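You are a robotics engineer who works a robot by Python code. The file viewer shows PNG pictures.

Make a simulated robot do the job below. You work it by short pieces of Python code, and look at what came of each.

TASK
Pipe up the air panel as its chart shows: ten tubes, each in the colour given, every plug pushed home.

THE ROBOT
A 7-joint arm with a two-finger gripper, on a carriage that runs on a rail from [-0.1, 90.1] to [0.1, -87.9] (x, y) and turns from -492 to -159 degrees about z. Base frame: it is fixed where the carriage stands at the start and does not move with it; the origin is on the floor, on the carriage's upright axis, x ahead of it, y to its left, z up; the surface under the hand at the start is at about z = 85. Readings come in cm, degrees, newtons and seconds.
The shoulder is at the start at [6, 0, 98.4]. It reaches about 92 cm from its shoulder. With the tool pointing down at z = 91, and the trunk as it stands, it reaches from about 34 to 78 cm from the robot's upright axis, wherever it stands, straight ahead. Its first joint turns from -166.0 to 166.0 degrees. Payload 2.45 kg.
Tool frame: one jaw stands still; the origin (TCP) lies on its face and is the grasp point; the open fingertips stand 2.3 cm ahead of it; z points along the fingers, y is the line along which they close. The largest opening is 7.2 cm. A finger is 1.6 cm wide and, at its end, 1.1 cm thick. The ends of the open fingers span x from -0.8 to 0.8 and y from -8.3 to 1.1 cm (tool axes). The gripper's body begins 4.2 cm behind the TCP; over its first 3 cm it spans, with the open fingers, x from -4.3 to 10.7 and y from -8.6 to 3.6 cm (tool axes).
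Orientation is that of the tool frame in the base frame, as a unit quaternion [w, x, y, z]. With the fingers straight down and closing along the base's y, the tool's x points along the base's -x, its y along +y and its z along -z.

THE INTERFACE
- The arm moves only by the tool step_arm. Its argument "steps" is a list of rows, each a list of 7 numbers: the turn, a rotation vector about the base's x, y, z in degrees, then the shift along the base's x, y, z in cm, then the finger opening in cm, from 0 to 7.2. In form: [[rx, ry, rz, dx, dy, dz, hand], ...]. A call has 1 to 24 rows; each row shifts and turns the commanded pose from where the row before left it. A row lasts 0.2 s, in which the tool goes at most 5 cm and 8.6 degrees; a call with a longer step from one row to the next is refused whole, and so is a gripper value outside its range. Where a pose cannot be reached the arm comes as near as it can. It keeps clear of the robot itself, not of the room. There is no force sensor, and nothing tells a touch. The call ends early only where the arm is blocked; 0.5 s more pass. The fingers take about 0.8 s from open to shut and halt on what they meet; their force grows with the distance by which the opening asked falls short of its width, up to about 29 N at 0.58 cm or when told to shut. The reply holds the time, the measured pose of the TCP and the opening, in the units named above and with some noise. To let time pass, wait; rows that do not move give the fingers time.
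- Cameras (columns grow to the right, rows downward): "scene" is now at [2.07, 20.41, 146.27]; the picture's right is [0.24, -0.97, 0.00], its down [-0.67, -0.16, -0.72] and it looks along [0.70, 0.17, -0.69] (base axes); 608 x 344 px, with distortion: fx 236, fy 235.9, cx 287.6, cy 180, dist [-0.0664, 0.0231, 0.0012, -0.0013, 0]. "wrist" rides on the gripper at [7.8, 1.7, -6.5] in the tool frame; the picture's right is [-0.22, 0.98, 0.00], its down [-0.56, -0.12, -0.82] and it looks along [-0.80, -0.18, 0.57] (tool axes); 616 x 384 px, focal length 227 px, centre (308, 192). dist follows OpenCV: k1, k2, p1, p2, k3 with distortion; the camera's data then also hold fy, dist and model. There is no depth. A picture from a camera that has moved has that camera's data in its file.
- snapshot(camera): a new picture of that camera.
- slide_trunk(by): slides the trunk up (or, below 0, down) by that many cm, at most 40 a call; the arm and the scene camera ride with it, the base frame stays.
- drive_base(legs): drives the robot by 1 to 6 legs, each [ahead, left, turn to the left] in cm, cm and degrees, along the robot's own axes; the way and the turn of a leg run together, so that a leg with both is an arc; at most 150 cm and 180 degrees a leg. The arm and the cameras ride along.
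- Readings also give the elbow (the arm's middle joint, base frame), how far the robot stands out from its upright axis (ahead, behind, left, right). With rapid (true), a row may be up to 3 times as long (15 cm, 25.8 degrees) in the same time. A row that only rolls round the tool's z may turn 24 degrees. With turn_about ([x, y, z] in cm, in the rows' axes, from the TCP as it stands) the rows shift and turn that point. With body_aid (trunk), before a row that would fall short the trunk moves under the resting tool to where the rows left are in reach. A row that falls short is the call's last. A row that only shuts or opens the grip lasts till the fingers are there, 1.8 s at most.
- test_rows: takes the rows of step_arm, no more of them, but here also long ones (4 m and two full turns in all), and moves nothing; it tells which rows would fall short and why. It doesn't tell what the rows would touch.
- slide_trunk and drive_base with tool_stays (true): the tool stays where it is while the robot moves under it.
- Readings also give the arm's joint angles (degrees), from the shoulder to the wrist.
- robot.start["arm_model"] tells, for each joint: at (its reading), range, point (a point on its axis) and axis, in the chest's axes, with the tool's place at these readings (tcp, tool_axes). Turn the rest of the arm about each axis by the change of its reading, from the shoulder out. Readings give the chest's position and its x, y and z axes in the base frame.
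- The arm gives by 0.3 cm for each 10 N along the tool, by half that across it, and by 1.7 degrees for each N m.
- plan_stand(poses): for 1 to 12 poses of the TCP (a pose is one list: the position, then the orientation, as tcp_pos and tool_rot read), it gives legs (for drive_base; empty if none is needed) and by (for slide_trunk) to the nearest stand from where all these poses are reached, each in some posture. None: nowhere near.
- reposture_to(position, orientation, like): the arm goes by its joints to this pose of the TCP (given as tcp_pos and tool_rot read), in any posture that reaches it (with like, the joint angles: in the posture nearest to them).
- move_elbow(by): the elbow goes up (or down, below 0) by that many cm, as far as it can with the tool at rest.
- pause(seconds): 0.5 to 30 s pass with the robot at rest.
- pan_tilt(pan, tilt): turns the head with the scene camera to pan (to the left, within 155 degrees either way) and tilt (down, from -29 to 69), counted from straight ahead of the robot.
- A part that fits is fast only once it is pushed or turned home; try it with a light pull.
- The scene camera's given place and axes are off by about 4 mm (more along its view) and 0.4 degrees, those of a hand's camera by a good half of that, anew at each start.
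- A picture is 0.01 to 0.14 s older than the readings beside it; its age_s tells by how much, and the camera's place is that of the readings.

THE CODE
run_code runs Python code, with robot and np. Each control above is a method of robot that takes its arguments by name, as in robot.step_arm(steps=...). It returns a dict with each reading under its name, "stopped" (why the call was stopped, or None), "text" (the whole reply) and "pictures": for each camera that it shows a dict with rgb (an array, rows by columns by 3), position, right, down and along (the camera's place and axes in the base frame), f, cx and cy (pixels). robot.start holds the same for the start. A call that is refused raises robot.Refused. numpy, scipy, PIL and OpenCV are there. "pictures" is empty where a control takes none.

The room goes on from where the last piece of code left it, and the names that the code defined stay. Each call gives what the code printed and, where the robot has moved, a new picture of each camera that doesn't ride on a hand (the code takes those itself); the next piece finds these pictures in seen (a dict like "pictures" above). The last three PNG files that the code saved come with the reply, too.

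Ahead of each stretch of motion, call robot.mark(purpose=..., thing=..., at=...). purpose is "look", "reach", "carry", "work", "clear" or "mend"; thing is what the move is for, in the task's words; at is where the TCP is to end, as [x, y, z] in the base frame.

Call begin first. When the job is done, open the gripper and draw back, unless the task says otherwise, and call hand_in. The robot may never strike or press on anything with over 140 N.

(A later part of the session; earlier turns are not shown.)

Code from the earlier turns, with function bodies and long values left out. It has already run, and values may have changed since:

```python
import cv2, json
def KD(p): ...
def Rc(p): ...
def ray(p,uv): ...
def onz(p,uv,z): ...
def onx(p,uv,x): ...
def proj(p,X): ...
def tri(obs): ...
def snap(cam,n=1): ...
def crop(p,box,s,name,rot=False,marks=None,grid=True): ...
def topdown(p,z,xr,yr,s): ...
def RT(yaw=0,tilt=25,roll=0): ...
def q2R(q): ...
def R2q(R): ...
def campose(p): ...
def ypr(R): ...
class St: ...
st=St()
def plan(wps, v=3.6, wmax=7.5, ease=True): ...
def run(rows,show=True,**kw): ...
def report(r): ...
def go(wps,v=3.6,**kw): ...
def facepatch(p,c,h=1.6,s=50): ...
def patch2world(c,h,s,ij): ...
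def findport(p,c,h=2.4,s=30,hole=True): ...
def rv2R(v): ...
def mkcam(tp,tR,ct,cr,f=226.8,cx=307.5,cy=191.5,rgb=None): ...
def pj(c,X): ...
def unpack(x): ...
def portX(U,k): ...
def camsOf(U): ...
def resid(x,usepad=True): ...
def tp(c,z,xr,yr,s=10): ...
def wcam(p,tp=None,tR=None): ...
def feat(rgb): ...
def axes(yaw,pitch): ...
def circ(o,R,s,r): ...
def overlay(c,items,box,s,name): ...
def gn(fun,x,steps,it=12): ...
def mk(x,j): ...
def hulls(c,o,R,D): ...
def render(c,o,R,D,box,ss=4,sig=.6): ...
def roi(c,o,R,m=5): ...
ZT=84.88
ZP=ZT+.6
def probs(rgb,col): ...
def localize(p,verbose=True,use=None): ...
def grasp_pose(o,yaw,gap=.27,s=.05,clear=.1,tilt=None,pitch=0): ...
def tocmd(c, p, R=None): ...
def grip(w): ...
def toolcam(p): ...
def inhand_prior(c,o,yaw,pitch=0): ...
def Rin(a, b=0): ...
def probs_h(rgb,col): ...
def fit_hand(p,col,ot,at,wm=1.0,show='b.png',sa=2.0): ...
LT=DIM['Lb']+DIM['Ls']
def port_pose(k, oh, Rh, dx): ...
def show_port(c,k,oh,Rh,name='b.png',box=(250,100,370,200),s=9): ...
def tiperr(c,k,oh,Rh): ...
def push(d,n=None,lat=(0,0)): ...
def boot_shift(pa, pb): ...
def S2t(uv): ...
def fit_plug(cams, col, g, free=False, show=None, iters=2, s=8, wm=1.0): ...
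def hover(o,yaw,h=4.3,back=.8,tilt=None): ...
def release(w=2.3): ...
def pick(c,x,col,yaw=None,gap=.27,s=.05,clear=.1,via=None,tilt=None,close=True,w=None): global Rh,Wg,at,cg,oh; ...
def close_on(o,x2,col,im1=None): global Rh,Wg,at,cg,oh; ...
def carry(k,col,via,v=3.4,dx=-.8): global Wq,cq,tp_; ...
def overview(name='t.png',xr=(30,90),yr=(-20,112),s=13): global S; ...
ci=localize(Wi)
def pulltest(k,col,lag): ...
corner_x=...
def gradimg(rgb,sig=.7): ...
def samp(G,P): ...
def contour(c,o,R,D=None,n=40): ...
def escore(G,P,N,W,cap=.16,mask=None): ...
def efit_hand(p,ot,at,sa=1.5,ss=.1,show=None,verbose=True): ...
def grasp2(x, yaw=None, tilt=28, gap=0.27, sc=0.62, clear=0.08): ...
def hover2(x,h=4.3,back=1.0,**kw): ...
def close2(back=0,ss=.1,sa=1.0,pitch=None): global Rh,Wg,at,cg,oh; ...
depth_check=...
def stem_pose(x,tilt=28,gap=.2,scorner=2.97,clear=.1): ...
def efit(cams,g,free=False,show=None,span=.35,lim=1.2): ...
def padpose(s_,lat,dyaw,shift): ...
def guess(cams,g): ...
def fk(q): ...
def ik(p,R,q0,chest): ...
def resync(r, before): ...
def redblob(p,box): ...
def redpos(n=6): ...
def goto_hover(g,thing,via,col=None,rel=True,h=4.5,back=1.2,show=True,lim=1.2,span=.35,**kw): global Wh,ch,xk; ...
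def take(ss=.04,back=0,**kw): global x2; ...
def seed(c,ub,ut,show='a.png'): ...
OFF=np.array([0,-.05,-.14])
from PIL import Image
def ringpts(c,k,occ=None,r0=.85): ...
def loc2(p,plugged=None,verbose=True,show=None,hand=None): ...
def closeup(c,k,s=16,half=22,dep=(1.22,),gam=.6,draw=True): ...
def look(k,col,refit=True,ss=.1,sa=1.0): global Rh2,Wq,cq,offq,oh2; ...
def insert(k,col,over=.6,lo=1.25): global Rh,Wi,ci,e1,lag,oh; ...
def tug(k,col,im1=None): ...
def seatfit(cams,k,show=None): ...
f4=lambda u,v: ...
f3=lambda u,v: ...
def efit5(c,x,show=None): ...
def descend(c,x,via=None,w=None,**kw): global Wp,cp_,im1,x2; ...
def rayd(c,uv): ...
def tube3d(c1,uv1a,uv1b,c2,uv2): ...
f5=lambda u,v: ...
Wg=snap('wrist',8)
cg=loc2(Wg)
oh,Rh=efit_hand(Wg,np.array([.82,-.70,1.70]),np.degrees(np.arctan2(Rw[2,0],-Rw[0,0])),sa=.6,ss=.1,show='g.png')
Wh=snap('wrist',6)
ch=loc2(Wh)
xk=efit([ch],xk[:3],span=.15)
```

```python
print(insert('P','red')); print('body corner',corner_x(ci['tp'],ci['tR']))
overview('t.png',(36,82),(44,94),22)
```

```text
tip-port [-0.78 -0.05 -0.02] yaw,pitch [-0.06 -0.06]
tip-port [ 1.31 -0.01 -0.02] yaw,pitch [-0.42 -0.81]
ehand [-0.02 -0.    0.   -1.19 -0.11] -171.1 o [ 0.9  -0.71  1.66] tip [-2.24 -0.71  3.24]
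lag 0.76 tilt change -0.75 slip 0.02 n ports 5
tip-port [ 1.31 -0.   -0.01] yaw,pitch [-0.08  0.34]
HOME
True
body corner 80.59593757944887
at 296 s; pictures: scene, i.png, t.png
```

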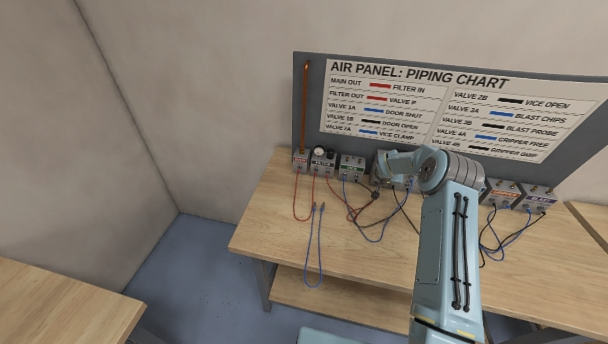

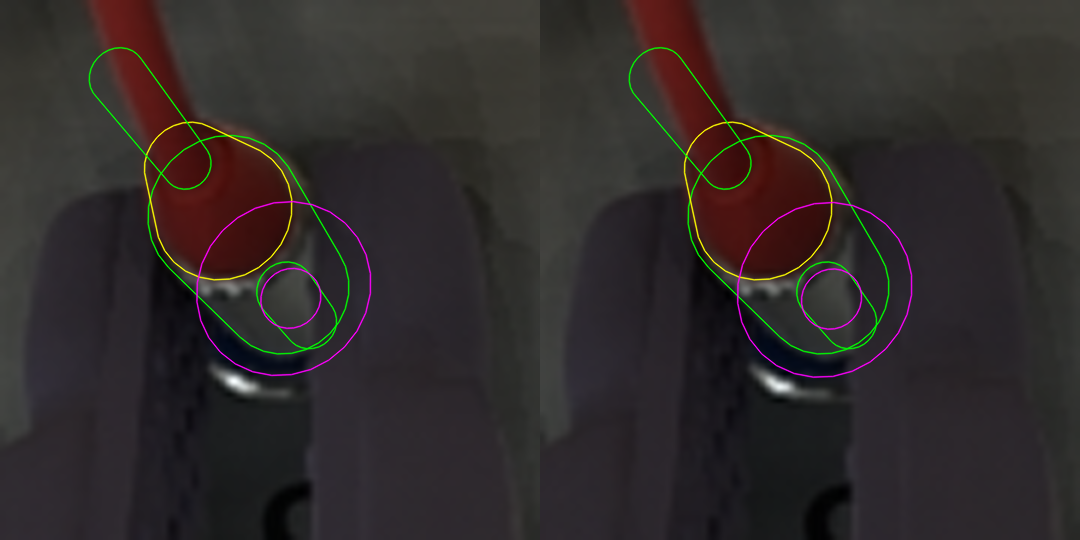

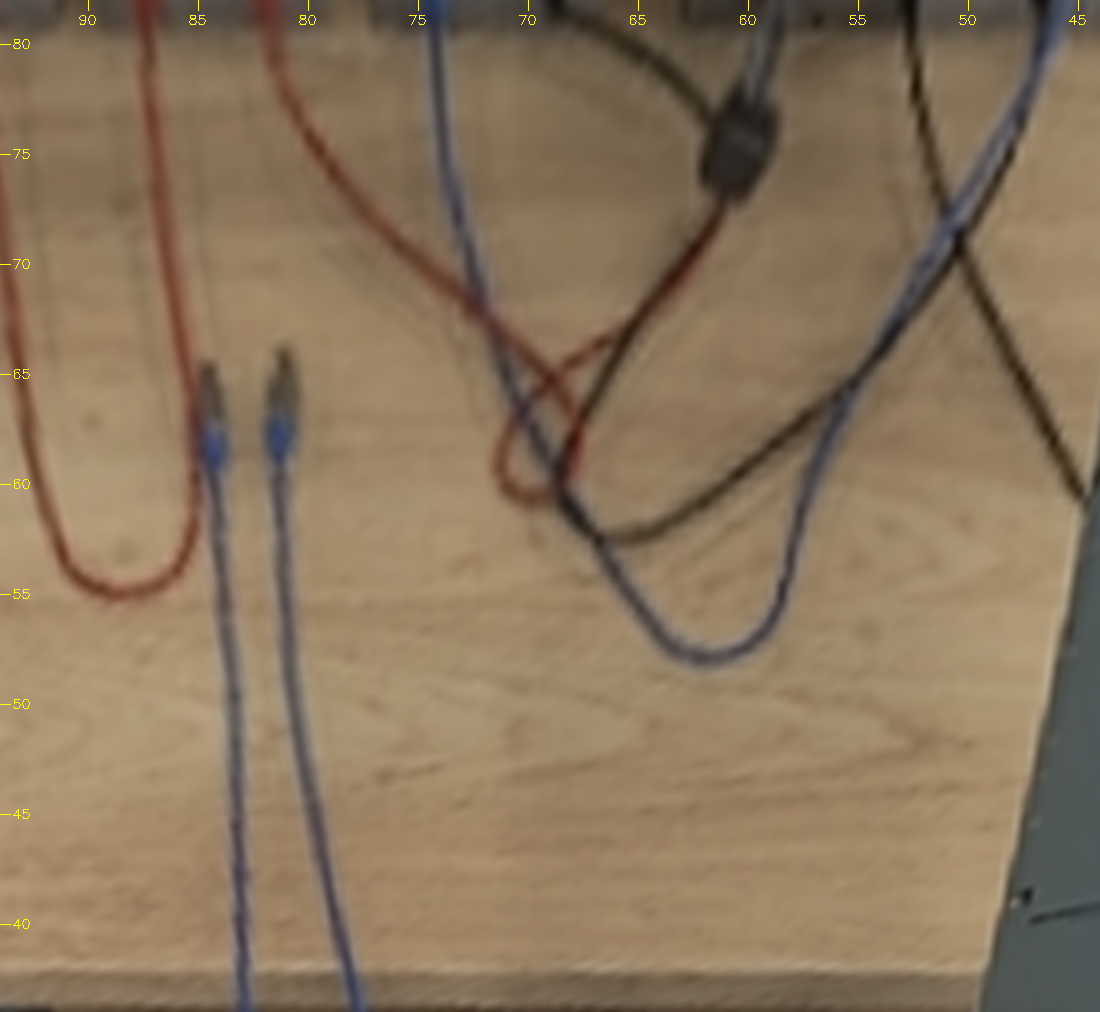

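```python
goto_hover([62.6,81.35,-2],'blue tube plug for VALVE 1A',via=[(np.array([71,66,97.5]),None),(np.array([62,79.5,95.5]),RT(-2,28))])
ch=loc2(Wh); xk=efit([ch],xk[:3],span=.15); xb1=efit([ch],[62.3,84.5,3]); depth_check(ch,['P','1B','2B'])
```

```text
t 298.9 cmd [61.38 82.36 91.98] [-2. 28.  0.] | read-cmd [-0.17 -0.19 -0.23] cam-cmd [-0.09  0.02 -0.3 ] [ 0.12  0.23 -0.29] w 2.21
loc [] d [0. 0. 0. 0. 0. 0.] res [] | act-cmd [-0.09  0.02 -0.3 ] [ 0.12  0.23 -0.29]
efit [62.1  81.58 -4.19 85.48  0.  ] -192.3
loc2 {'1A': 33} d [-0.01 -0.02 -0.01  0.    0.   -0.01  0.  ] rms 0.020832089767873044 | act-cmd [-0.1   0.   -0.31]
efit [62.08 81.57 -4.09 85.48  0.  ] -202.2
efit [61.59 84.65  5.2  85.48  0.  ] -232.2
P depth vs home -0.08
1B depth vs home -0.08
2B depth vs home -0.14
at 299 s; pictures: scene, a.png, d.png
```

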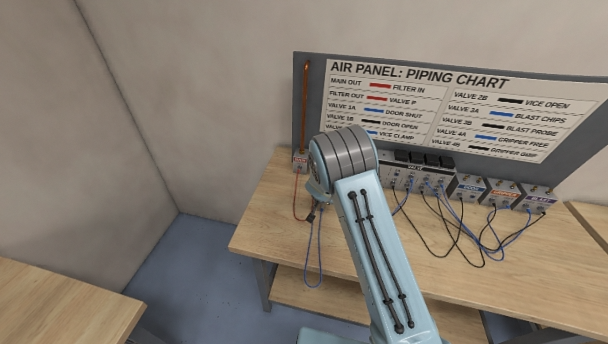

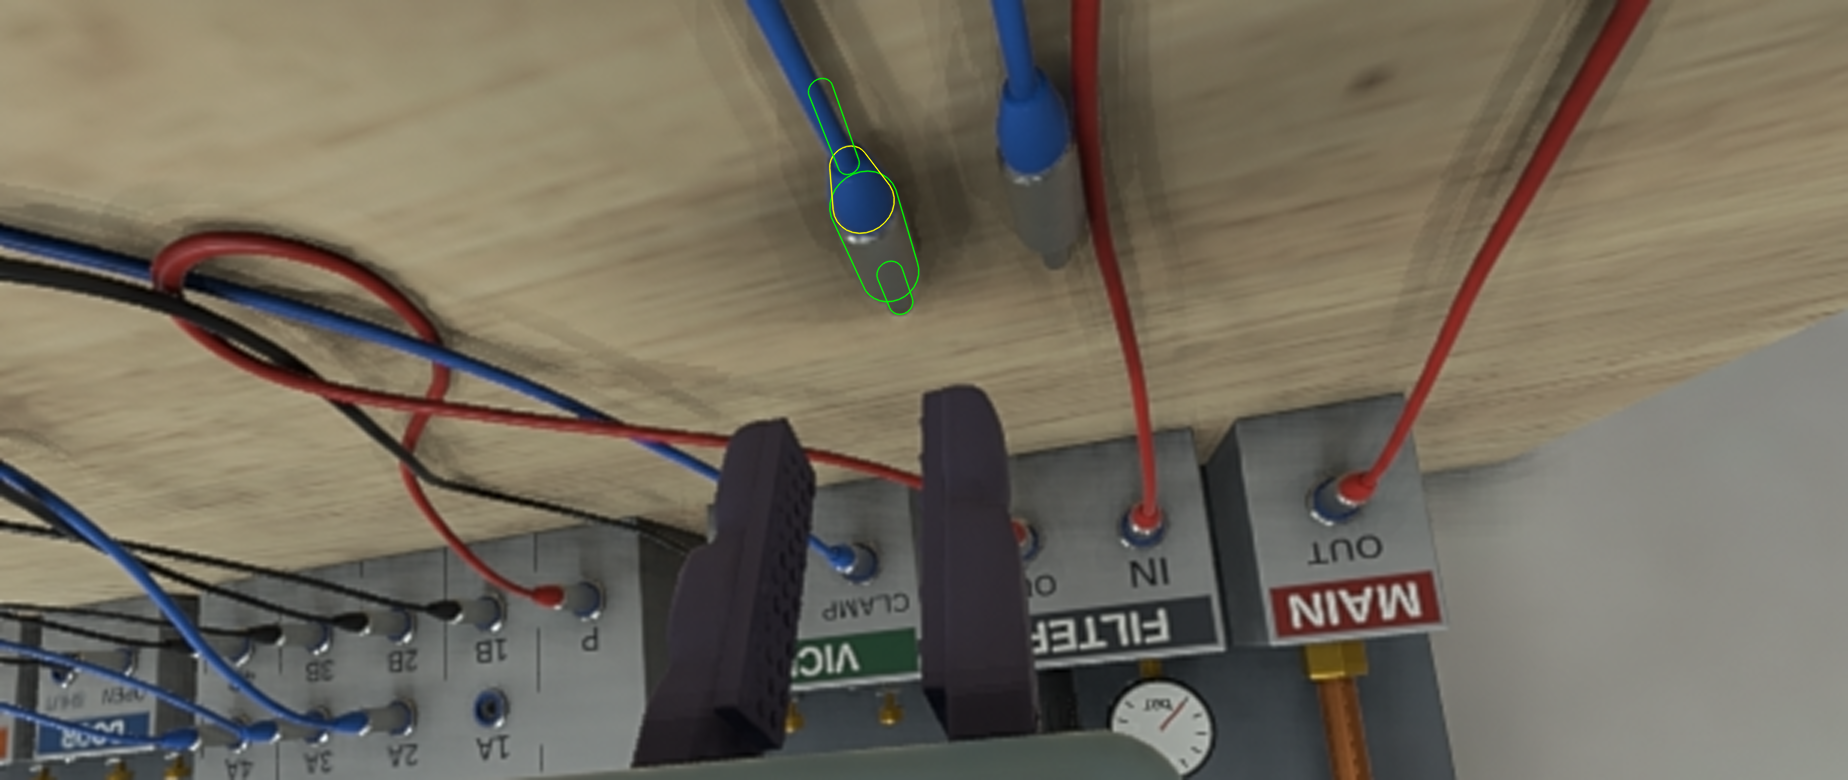

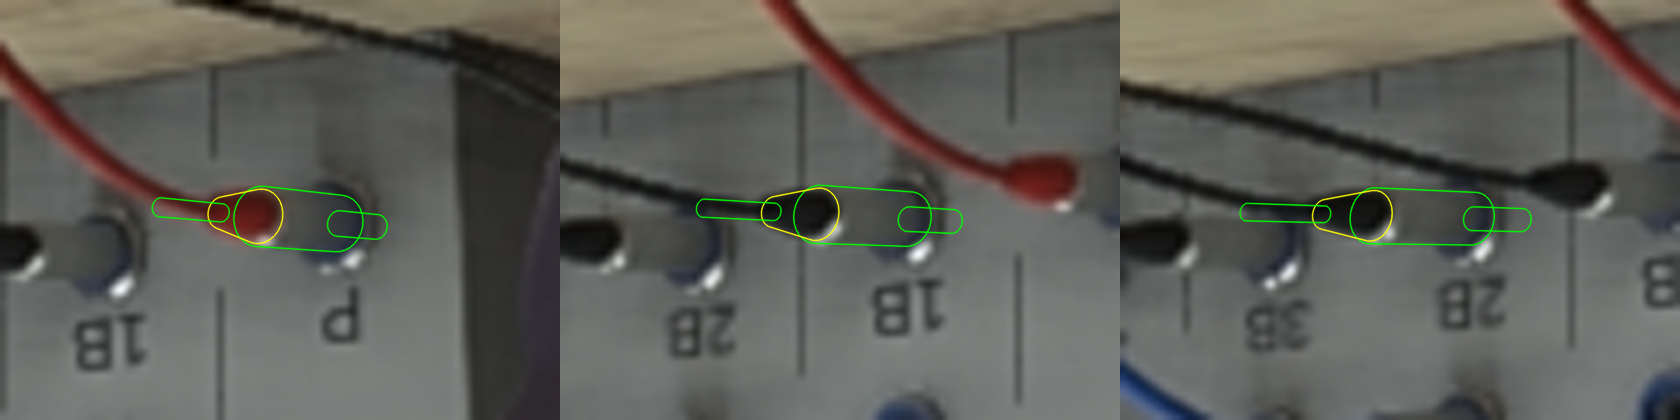

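```python
print(take(gap=.22))
```

```text
grasp [62.09 82.44 87.34] body corner x 64.13
efit [61.8  81.58 -3.74 85.63  0.03] -332.9
before closing: plug in tool [ 1.06 -0.76  1.47] finger corner over table 0.16
NOT CLOSED
False
at 300 s; pictures: scene, g.png
```

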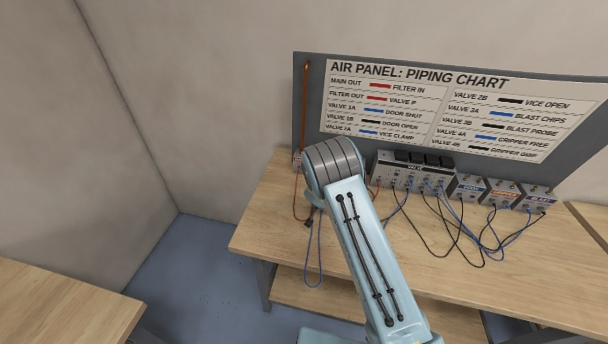

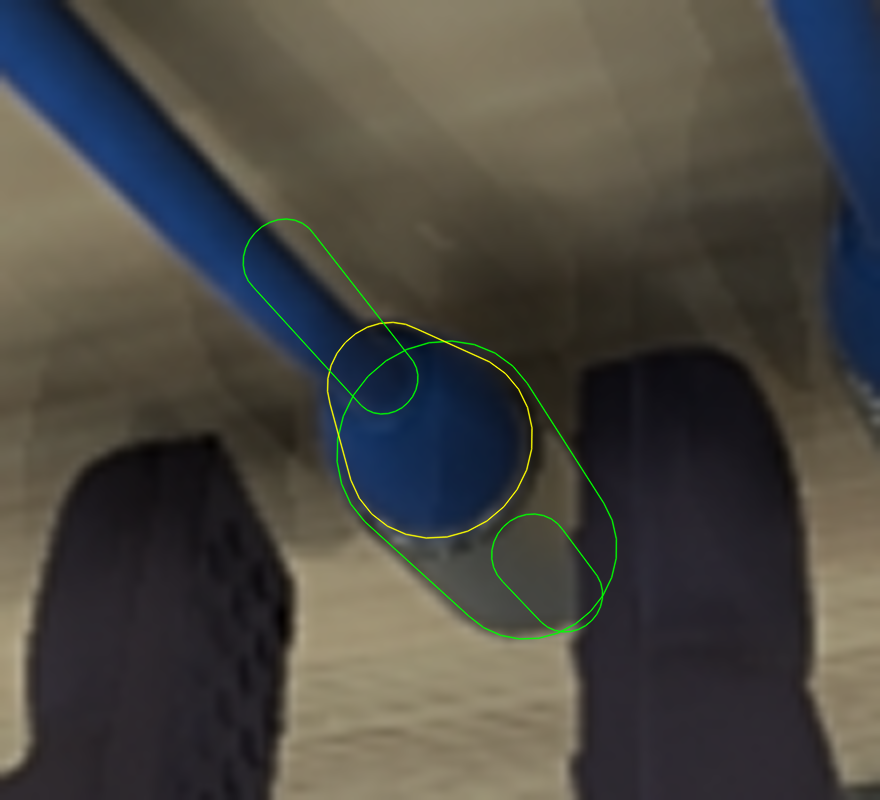

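```python
def close3():
    global oh,Rh,Wg,cg
    r=grip(0); Wg=snap('wrist',8); cg=wcam(Wg); Rw=cg['tR'].T@axes(ypr(cg['tR'])[0],0)
    oh,Rh=efit_hand(Wg,np.array([.86,-.70,1.69]),np.degrees(np.arctan2(Rw[2,0],-Rw[0,0])),sa=.6,ss=.08,show='g.png'); oh[1]=(oh[1]-.7)/2
close3()
```

```text
t 301.1 cmd [62.19 82.43 87.65] [-4.2  27.76  0.28] | read-cmd [-0.15 -0.18 -0.2 ] cam-cmd [-0.1  -0.1  -0.24] [ 0.1  -0.11 -0.39] w 1.17
ehand [-0.08 -0.    0.07 -0.45 -0.1 ] -148.0 o [ 0.9  -0.7   1.59] tip [-2.23 -0.71  3.2 ]
at 301 s; pictures: scene, g.png
```

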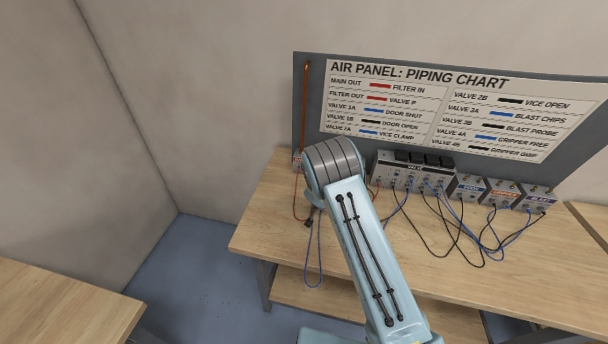

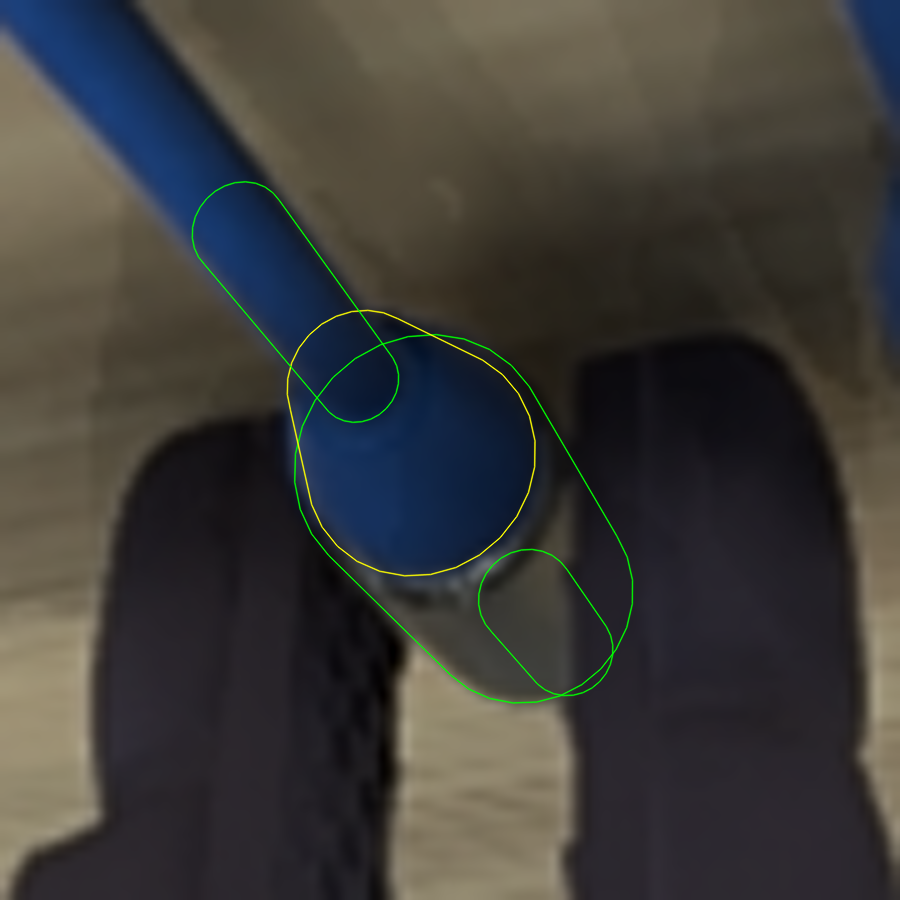

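```python
Rp=Rh.T.copy()
carry('1A','blue',via=[(st.p+[-.2,-.3,3],None),(np.array([61.5,73,96.5]),Rp),(np.array([67,57.5,97.8]),Rp)],v=3.0)
overview('t.png',(36,82),(44,94),22)
```

```text
t 304.9 cmd [76.61 54.94 95.82] [ 0.1 27.2  0. ] | read-cmd [-0.12 -0.07 -0.16] cam-cmd [ 0.05 -0.04 -0.23] [-0.32  0.21  0.04] w 1.17
loc2 {'VOPEN': 21, 'P': 18, '2B': 10} d [-0.14  0.02 -0.01 -0.03  0.    0.05 -0.01] rms 0.008641291494110439 | act-cmd [-0.09 -0.02 -0.24]
ehand [-0.05  0.    0.01 -0.71 -0.17] -145.1 o [ 0.94 -0.7   1.55] tip [-2.21 -0.71  3.12]
tip-port [-0.89  0.01 -0.09] yaw,pitch [-0.27  0.2 ]
tip-port [-0.94  0.01 -0.03] yaw,pitch [-0.33  0.91]
at 305 s; pictures: scene, b.png, t.png
```

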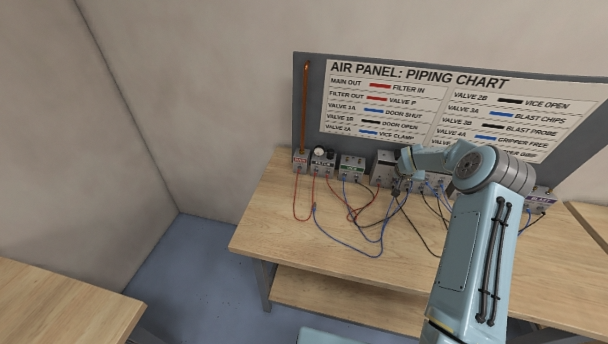

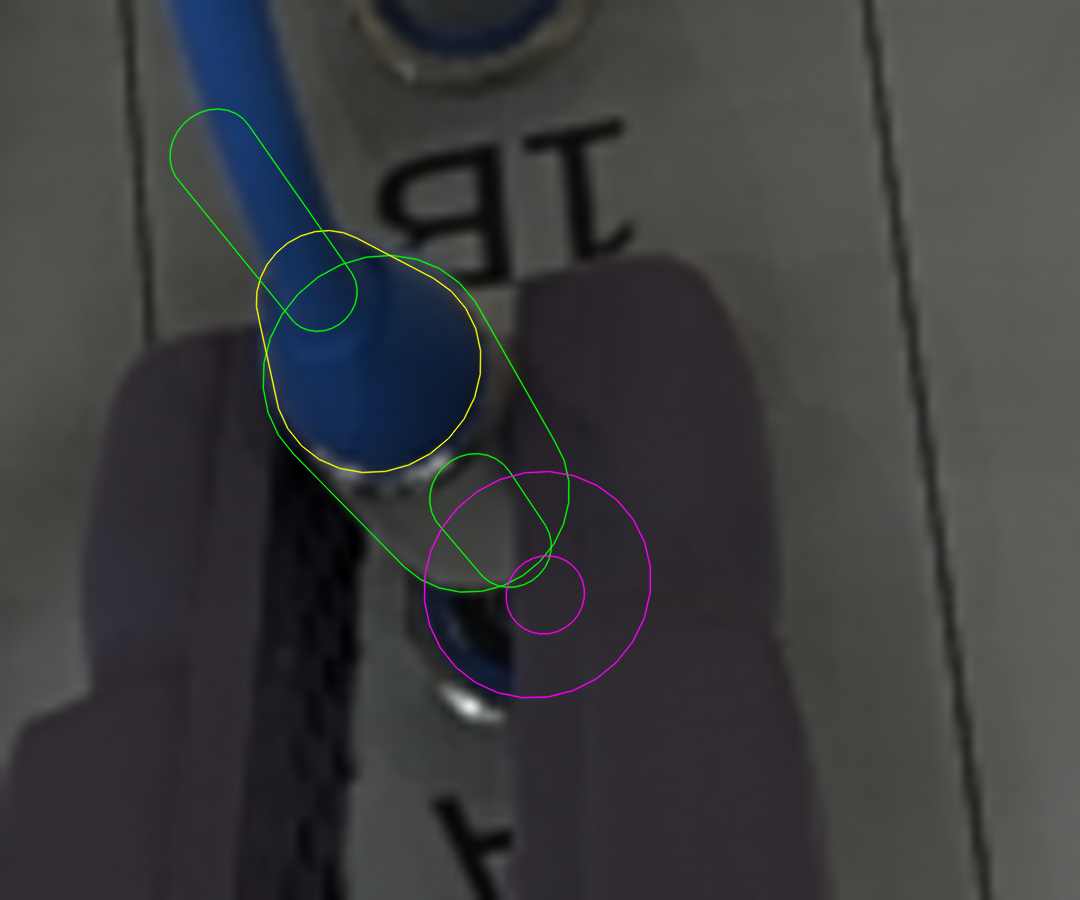

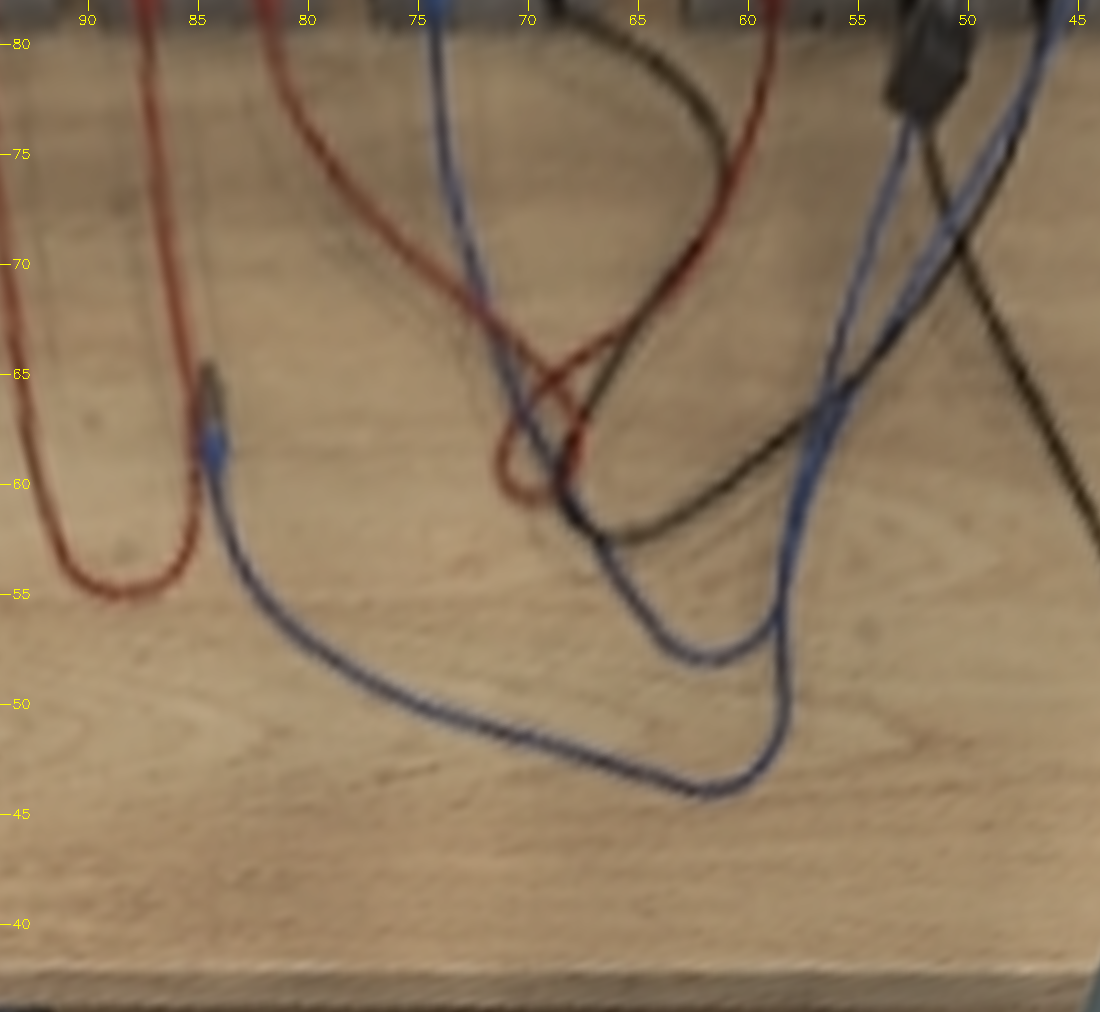

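```python
print(insert('1A','blue')); print('body corner',corner_x(ci['tp'],ci['tR']))
depth_check(ci,['2A','3A','4A'])
overview('t.png',(36,82),(44,94),22)
```

```text
tip-port [-0.89  0.01 -0.09] yaw,pitch [-0.27  0.2 ]
tip-port [ 1.31 -0.02  0.03] yaw,pitch [-0.55 -0.98]
ehand [-0.04 -0.01 -0.01 -0.95 -0.41] -157.4 o [ 0.94 -0.71  1.58] tip [-2.21 -0.73  3.14]
lag 0.75 tilt change -1.19 slip 0.04 n ports 5
tip-port [ 1.3  -0.02  0.03] yaw,pitch [-0.1  -0.01]
HOME
True
body corner 80.78733017208113
2A depth vs home 0.0
3A depth vs home -0.1
4A depth vs home -0.34
at 307 s; pictures: scene, i.png, d.png, t.png
```

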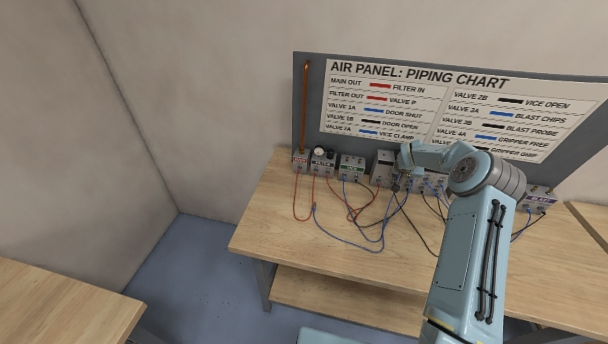

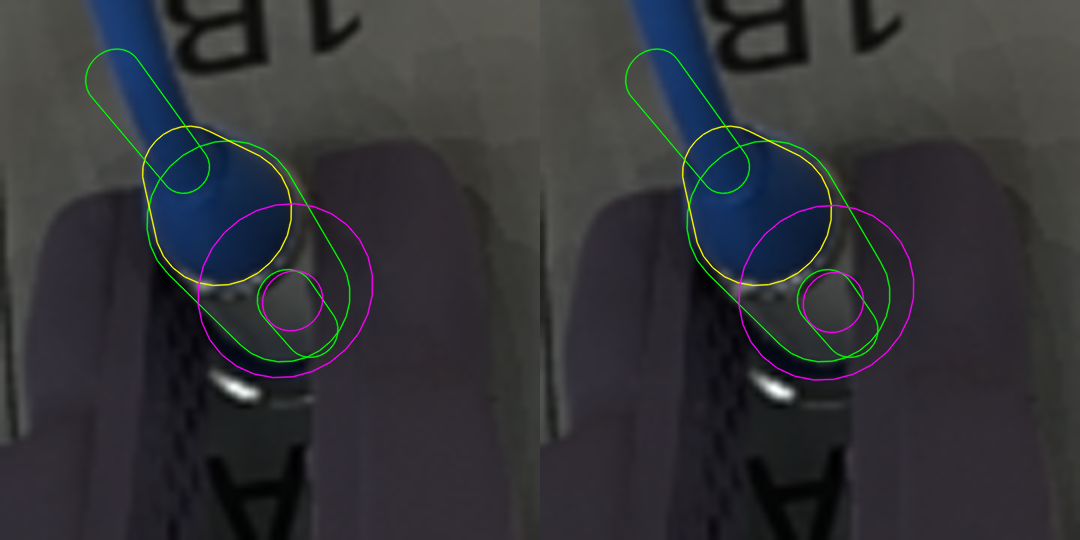

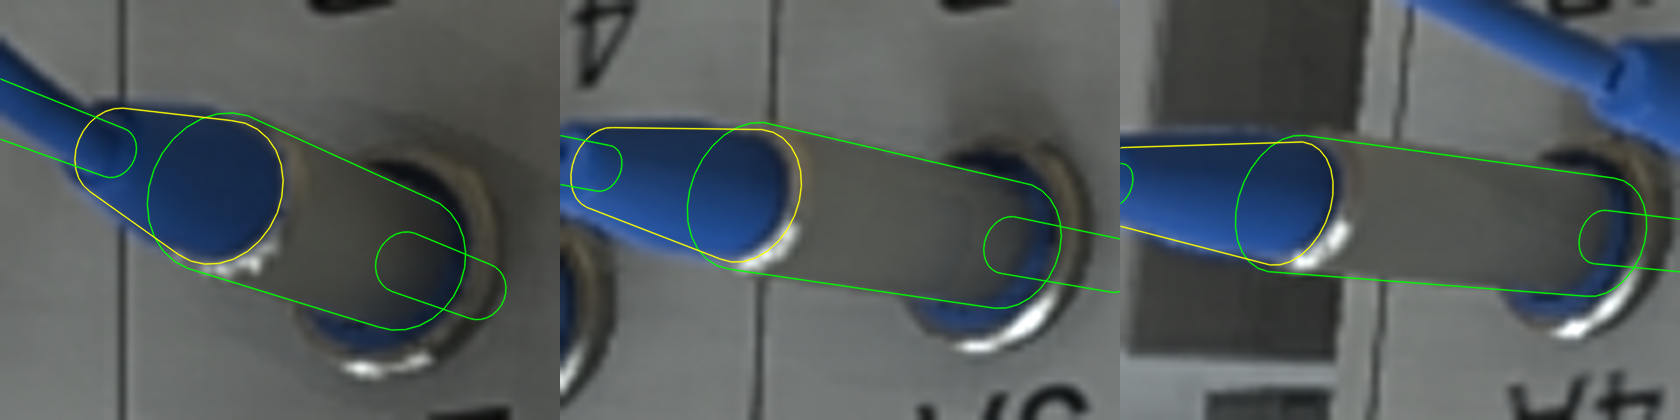

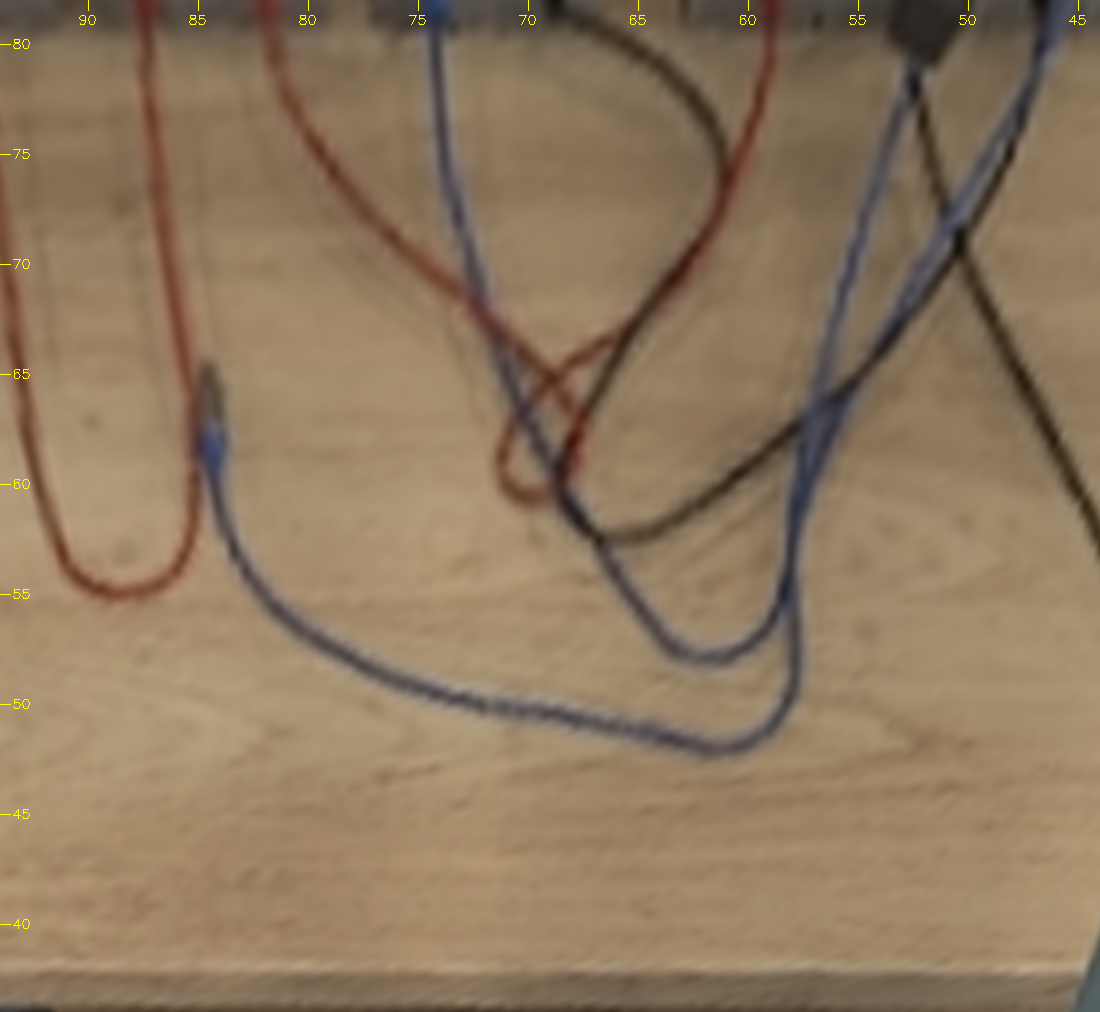

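```python
c_prev=ch; xk=xb1.copy(); A=axes(xk[2],0); U=A[:,0]; L=A[:,1]
gp,gR=grasp2(xk,gap=.2)
w=release()
robot.mark(purpose='reach',thing='blue tube plug for DOOR SHUT',at=gp.round(1).tolist())
hp=gp+1.0*U-1.5*L+[0,0,4.3]
go(w+[(np.array([70,64,100.]),None,None),(np.array([63,81,96]),gR,2.0),(hp-OFF,gR,2.0)])
Wh=snap('wrist',6); ch=loc2(Wh); xk=efit([ch],xk[:3],span=.2)
overlay(ch,[(np.array([xk[0],xk[1],xk[3]]),axes(xk[2],0))],(0,0,616,260),3,'a.png'); depth_check(ch,['1A','2A','3A'])
```

```text
t 310.7 cmd [62.59 84.14 91.78] [ 5.2 28.  -0. ] | read-cmd [-0.09 -0.09 -0.26] cam-cmd [ 0.03  0.   -0.22] [ 0.01  0.11 -0.11] w 1.94
loc2 {} d [0. 0. 0. 0. 0. 0. 0.] rms None | act-cmd [ 0.03  0.   -0.22]
efit [61.68 84.61  4.81 85.48  0.  ] -292.3
1A depth vs home 0.0
2A depth vs home 0.02
3A depth vs home -0.06
at 311 s; pictures: scene, a.png, d.png
```

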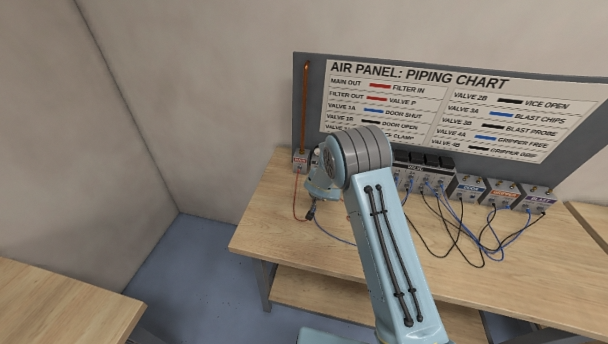

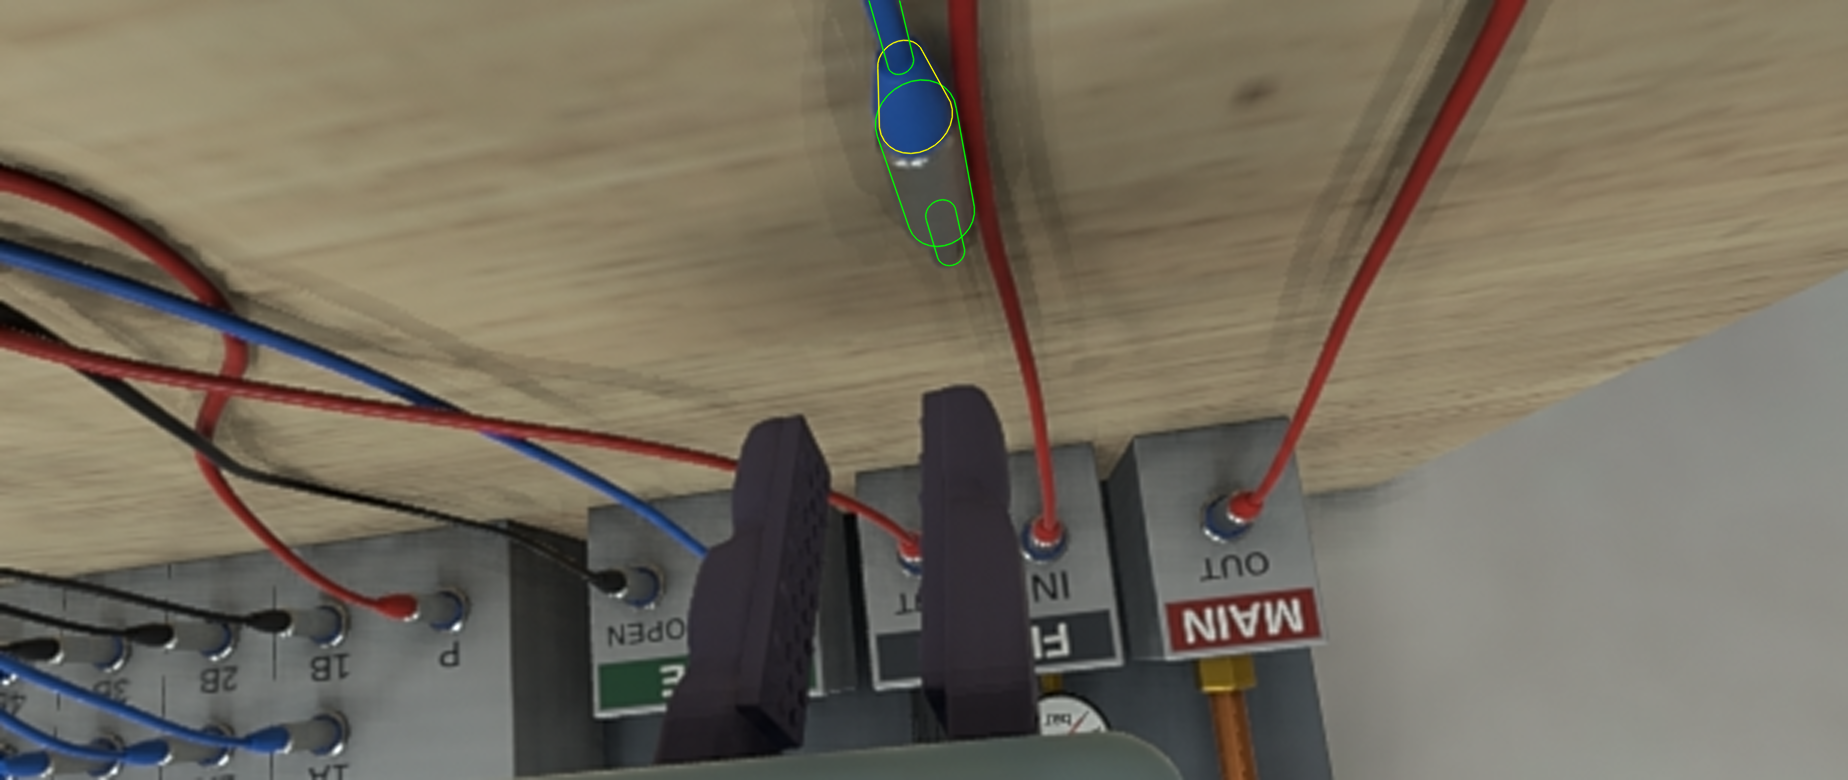

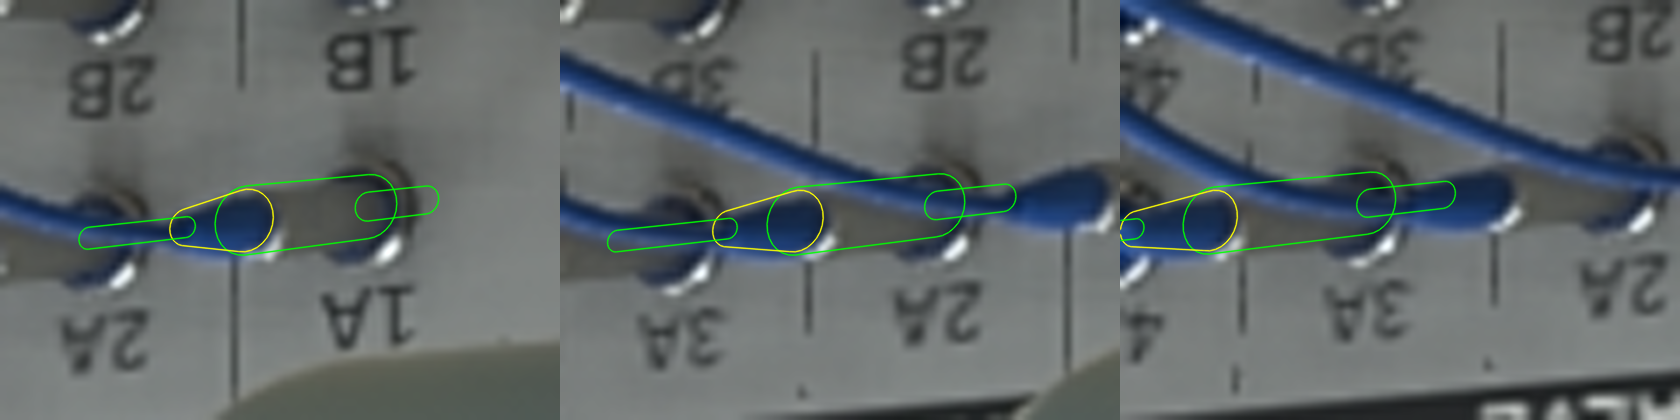

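```python
A=axes(xk[2],0); U=A[:,0]; L=A[:,1]; o=np.array([xk[0],xk[1],ZT])
cur=[(962,3),(970,130),(988,230),(1018,330),(1040,430)]; prv=[(1086,3),(1086,130),(1098,230),(1122,330),(1140,420)]
for i in range(5):
    best=None
    for j in range(4):
        X=tube3d(ch,f3(*cur[j]),f3(*cur[j+1]),c_prev,f3(*prv[i])); v=pj(ch,X)[0][1]*3
        e=max(0,cur[j][1]-v,v-cur[j+1][1])
        if best is None or e<best[0]: best=(e,X)
    print(round(best[0]),A.T@(best[1]-o))
```

```text
55 [-2.87  0.99  1.32]
0 [-0.64  0.83  1.17]
0 [1.49 0.83 1.47]
0 [7.5  1.16 0.71]
0 [12.97  1.48  1.5 ]
at 311 s; pictures: none, as the robot has not moved
```

```python
gp,gR=grasp2(xk,gap=.24); cp,cR=tocmd(ch,gp,gR)
a=cp+4.0*U-1.6*L
go([(a-.6*U+[0,0,3.0],cR,2.0),(a+[0,0,.5],cR,2.0),(a+.7*L+[0,0,.2],cR,2.0),(cp+3.8*U+.05*L+[0,0,.2],cR,2.0),(cp+2.8*U+.05*L+[0,0,.2],cR,2.0)],v=1.6)
W_=snap('wrist',5); c2=wcam(W_); x=efit([c2],xk[:3],span=.2)
overlay(c2,[(np.array([x[0],x[1],x[3]]),axes(x[2],0))],(190,0,430,210),5,'a.png'); print(c2['tR'].T@(np.array([x[0],x[1],ZP])-c2['tp']))
```

```text
t 312.6 cmd [64.32 85.78 87.76] [ 4.8  27.89  0.1 ] | read-cmd [-0.18 -0.15 -0.27] cam-cmd [ 0.02 -0.17 -0.28] [-0.17 -0.21 -0.11] w 1.94
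efit [60.8  83.69 27.58 85.48  0.  ] -172.4
[ 4.17 -1.62  0.06]
at 313 s; pictures: scene, a.png
```

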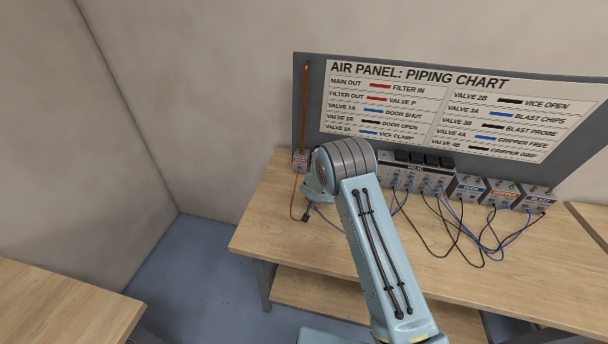

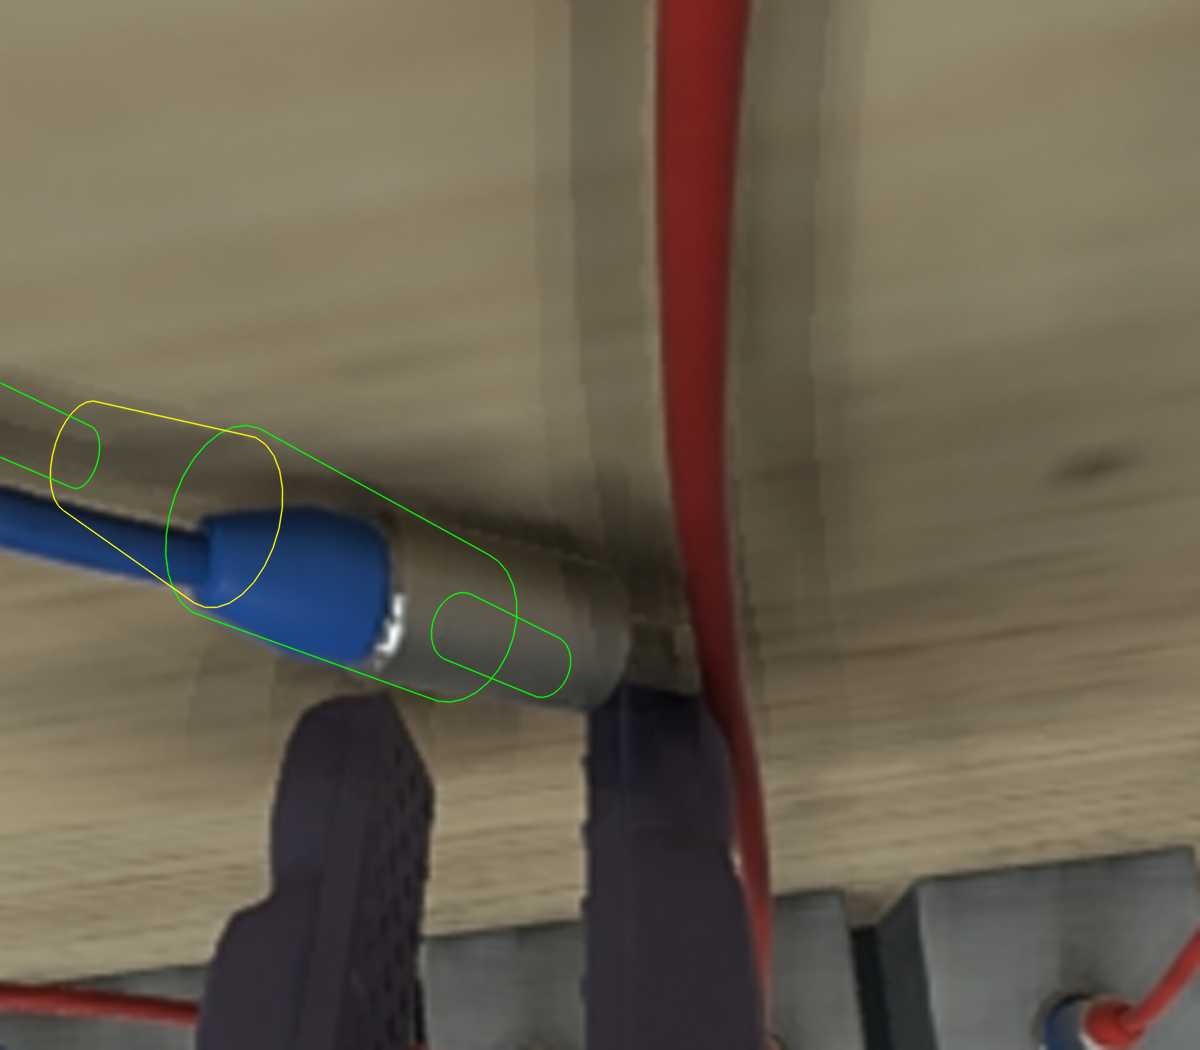

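```python
W_=snap('wrist',6); c2=wcam(W_)
a=onz(c2,(190+335/5,585/5),ZP); b=onz(c2,(190+590/5,640/5),ZP); print(a,b)
x=efit([c2],[a[0],a[1],np.degrees(np.arctan2(b[1]-a[1],b[0]-a[0]))],span=.2)
overlay(c2,[(np.array([x[0],x[1],x[3]]),axes(x[2],0))],(130,0,430,210),5,'a.png')
print('tip',np.array([x[0],x[1],ZP])+axes(x[2],0)[:,0]*LT,'finger corner',c2['tp']+c2['tR']@[.75,0,2.3],c2['tp']+c2['tR']@[.75,1.1,2.3])
for uv in [(705,100),(693,400),(712,650)]: print('red',onz(c2,(190+uv[0]/5,uv[1]/5),85.9))
```

```text
[61.89 84.07 85.48] [63.55 85.8  85.48]
efit [62.01 84.18 49.09 85.48  0.  ] -272.5
tip [64.31 86.84 85.48] finger corner [64.73 85.64 85.08] [64.65 86.74 85.08]
red [57.93 86.83 85.9 ]
red [59.72 86.74 85.9 ]
red [63.12 86.81 85.9 ]
at 313 s; pictures: a.png
```

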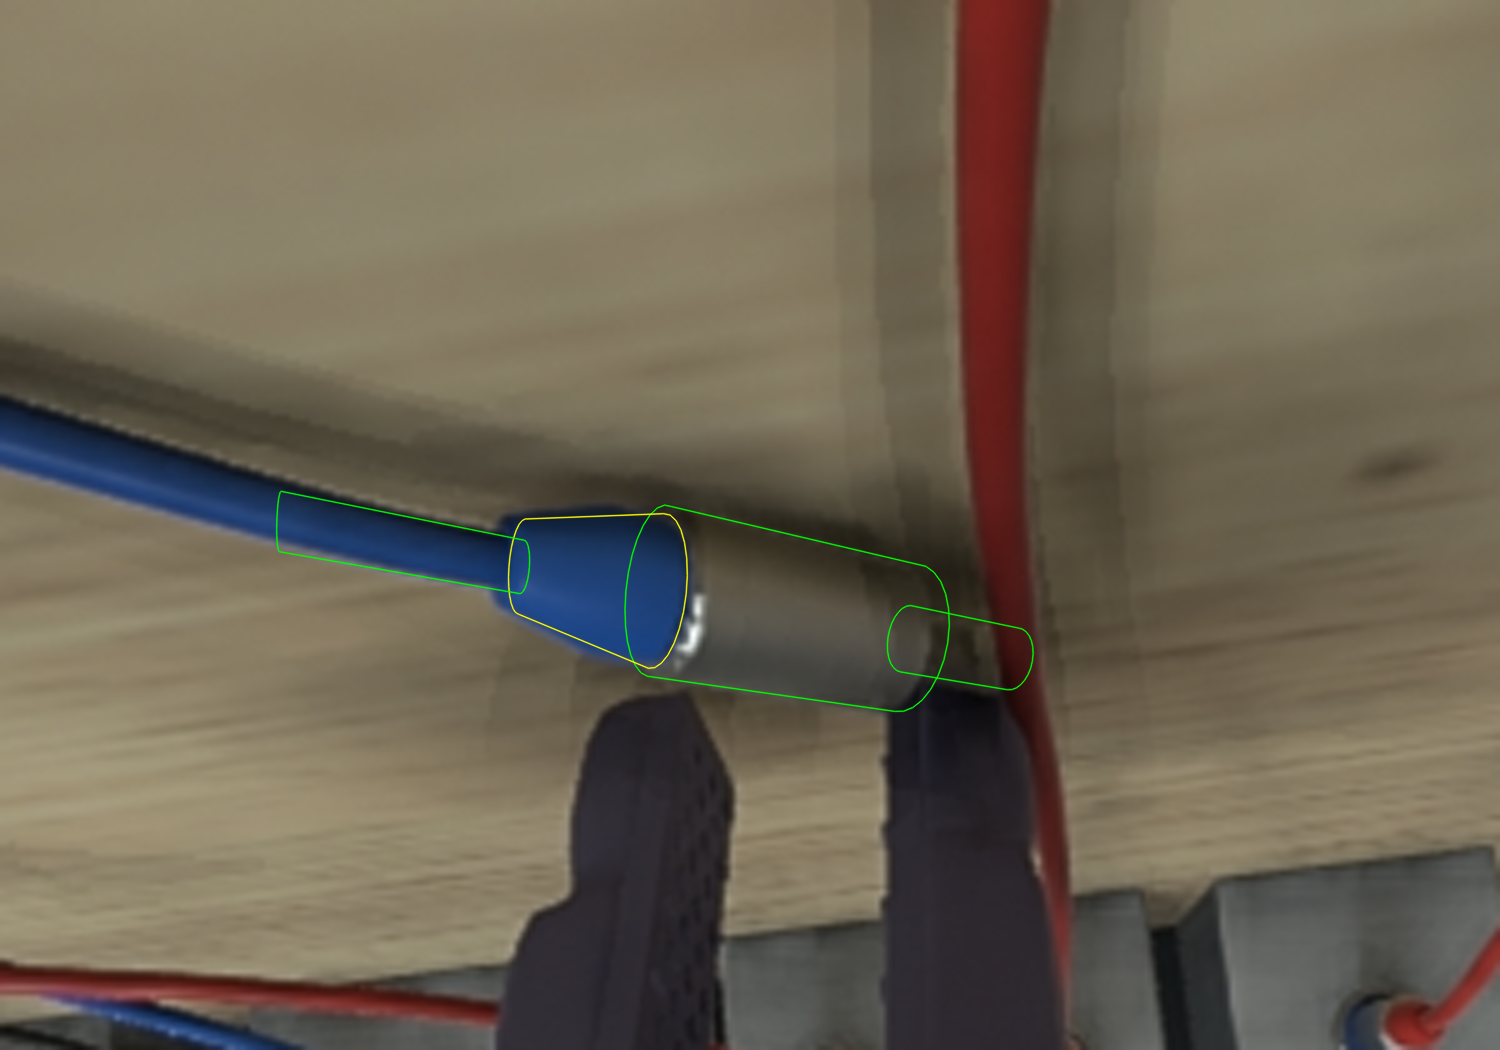

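```python
xk=x.copy(); A=axes(xk[2],0); U=A[:,0]; L=A[:,1]
gp,gR=grasp2(xk,gap=.35); cp,cR=tocmd(c2,gp,gR)
robot.mark(purpose='mend',thing='blue tube plug for DOOR SHUT: line the fingers up anew',at=gp.round(1).tolist())
go([(st.p+[1.3,.4,0],RT(10,28),None),(st.p+[1.0,2.0,0],RT(30,28),None),(cp+4.3*U+[0,0,.2],cR,None)],v=1.5)
W_=snap('wrist',6); c2=wcam(W_)
Image.fromarray(cv2.resize(W_['rgb'][:260],None,fx=3,fy=3,interpolation=cv2.INTER_CUBIC)).save('a.png')
```

```text
t 314.9 cmd [64.02 88.21 87.84] [49.26 28.24 -0.07] | read-cmd [-0.18 -0.09 -0.17] cam-cmd [-0.07 -0.08 -0.2 ] [ 0.24 -0.26 -0.22] w 1.94
at 315 s; pictures: scene, a.png
```

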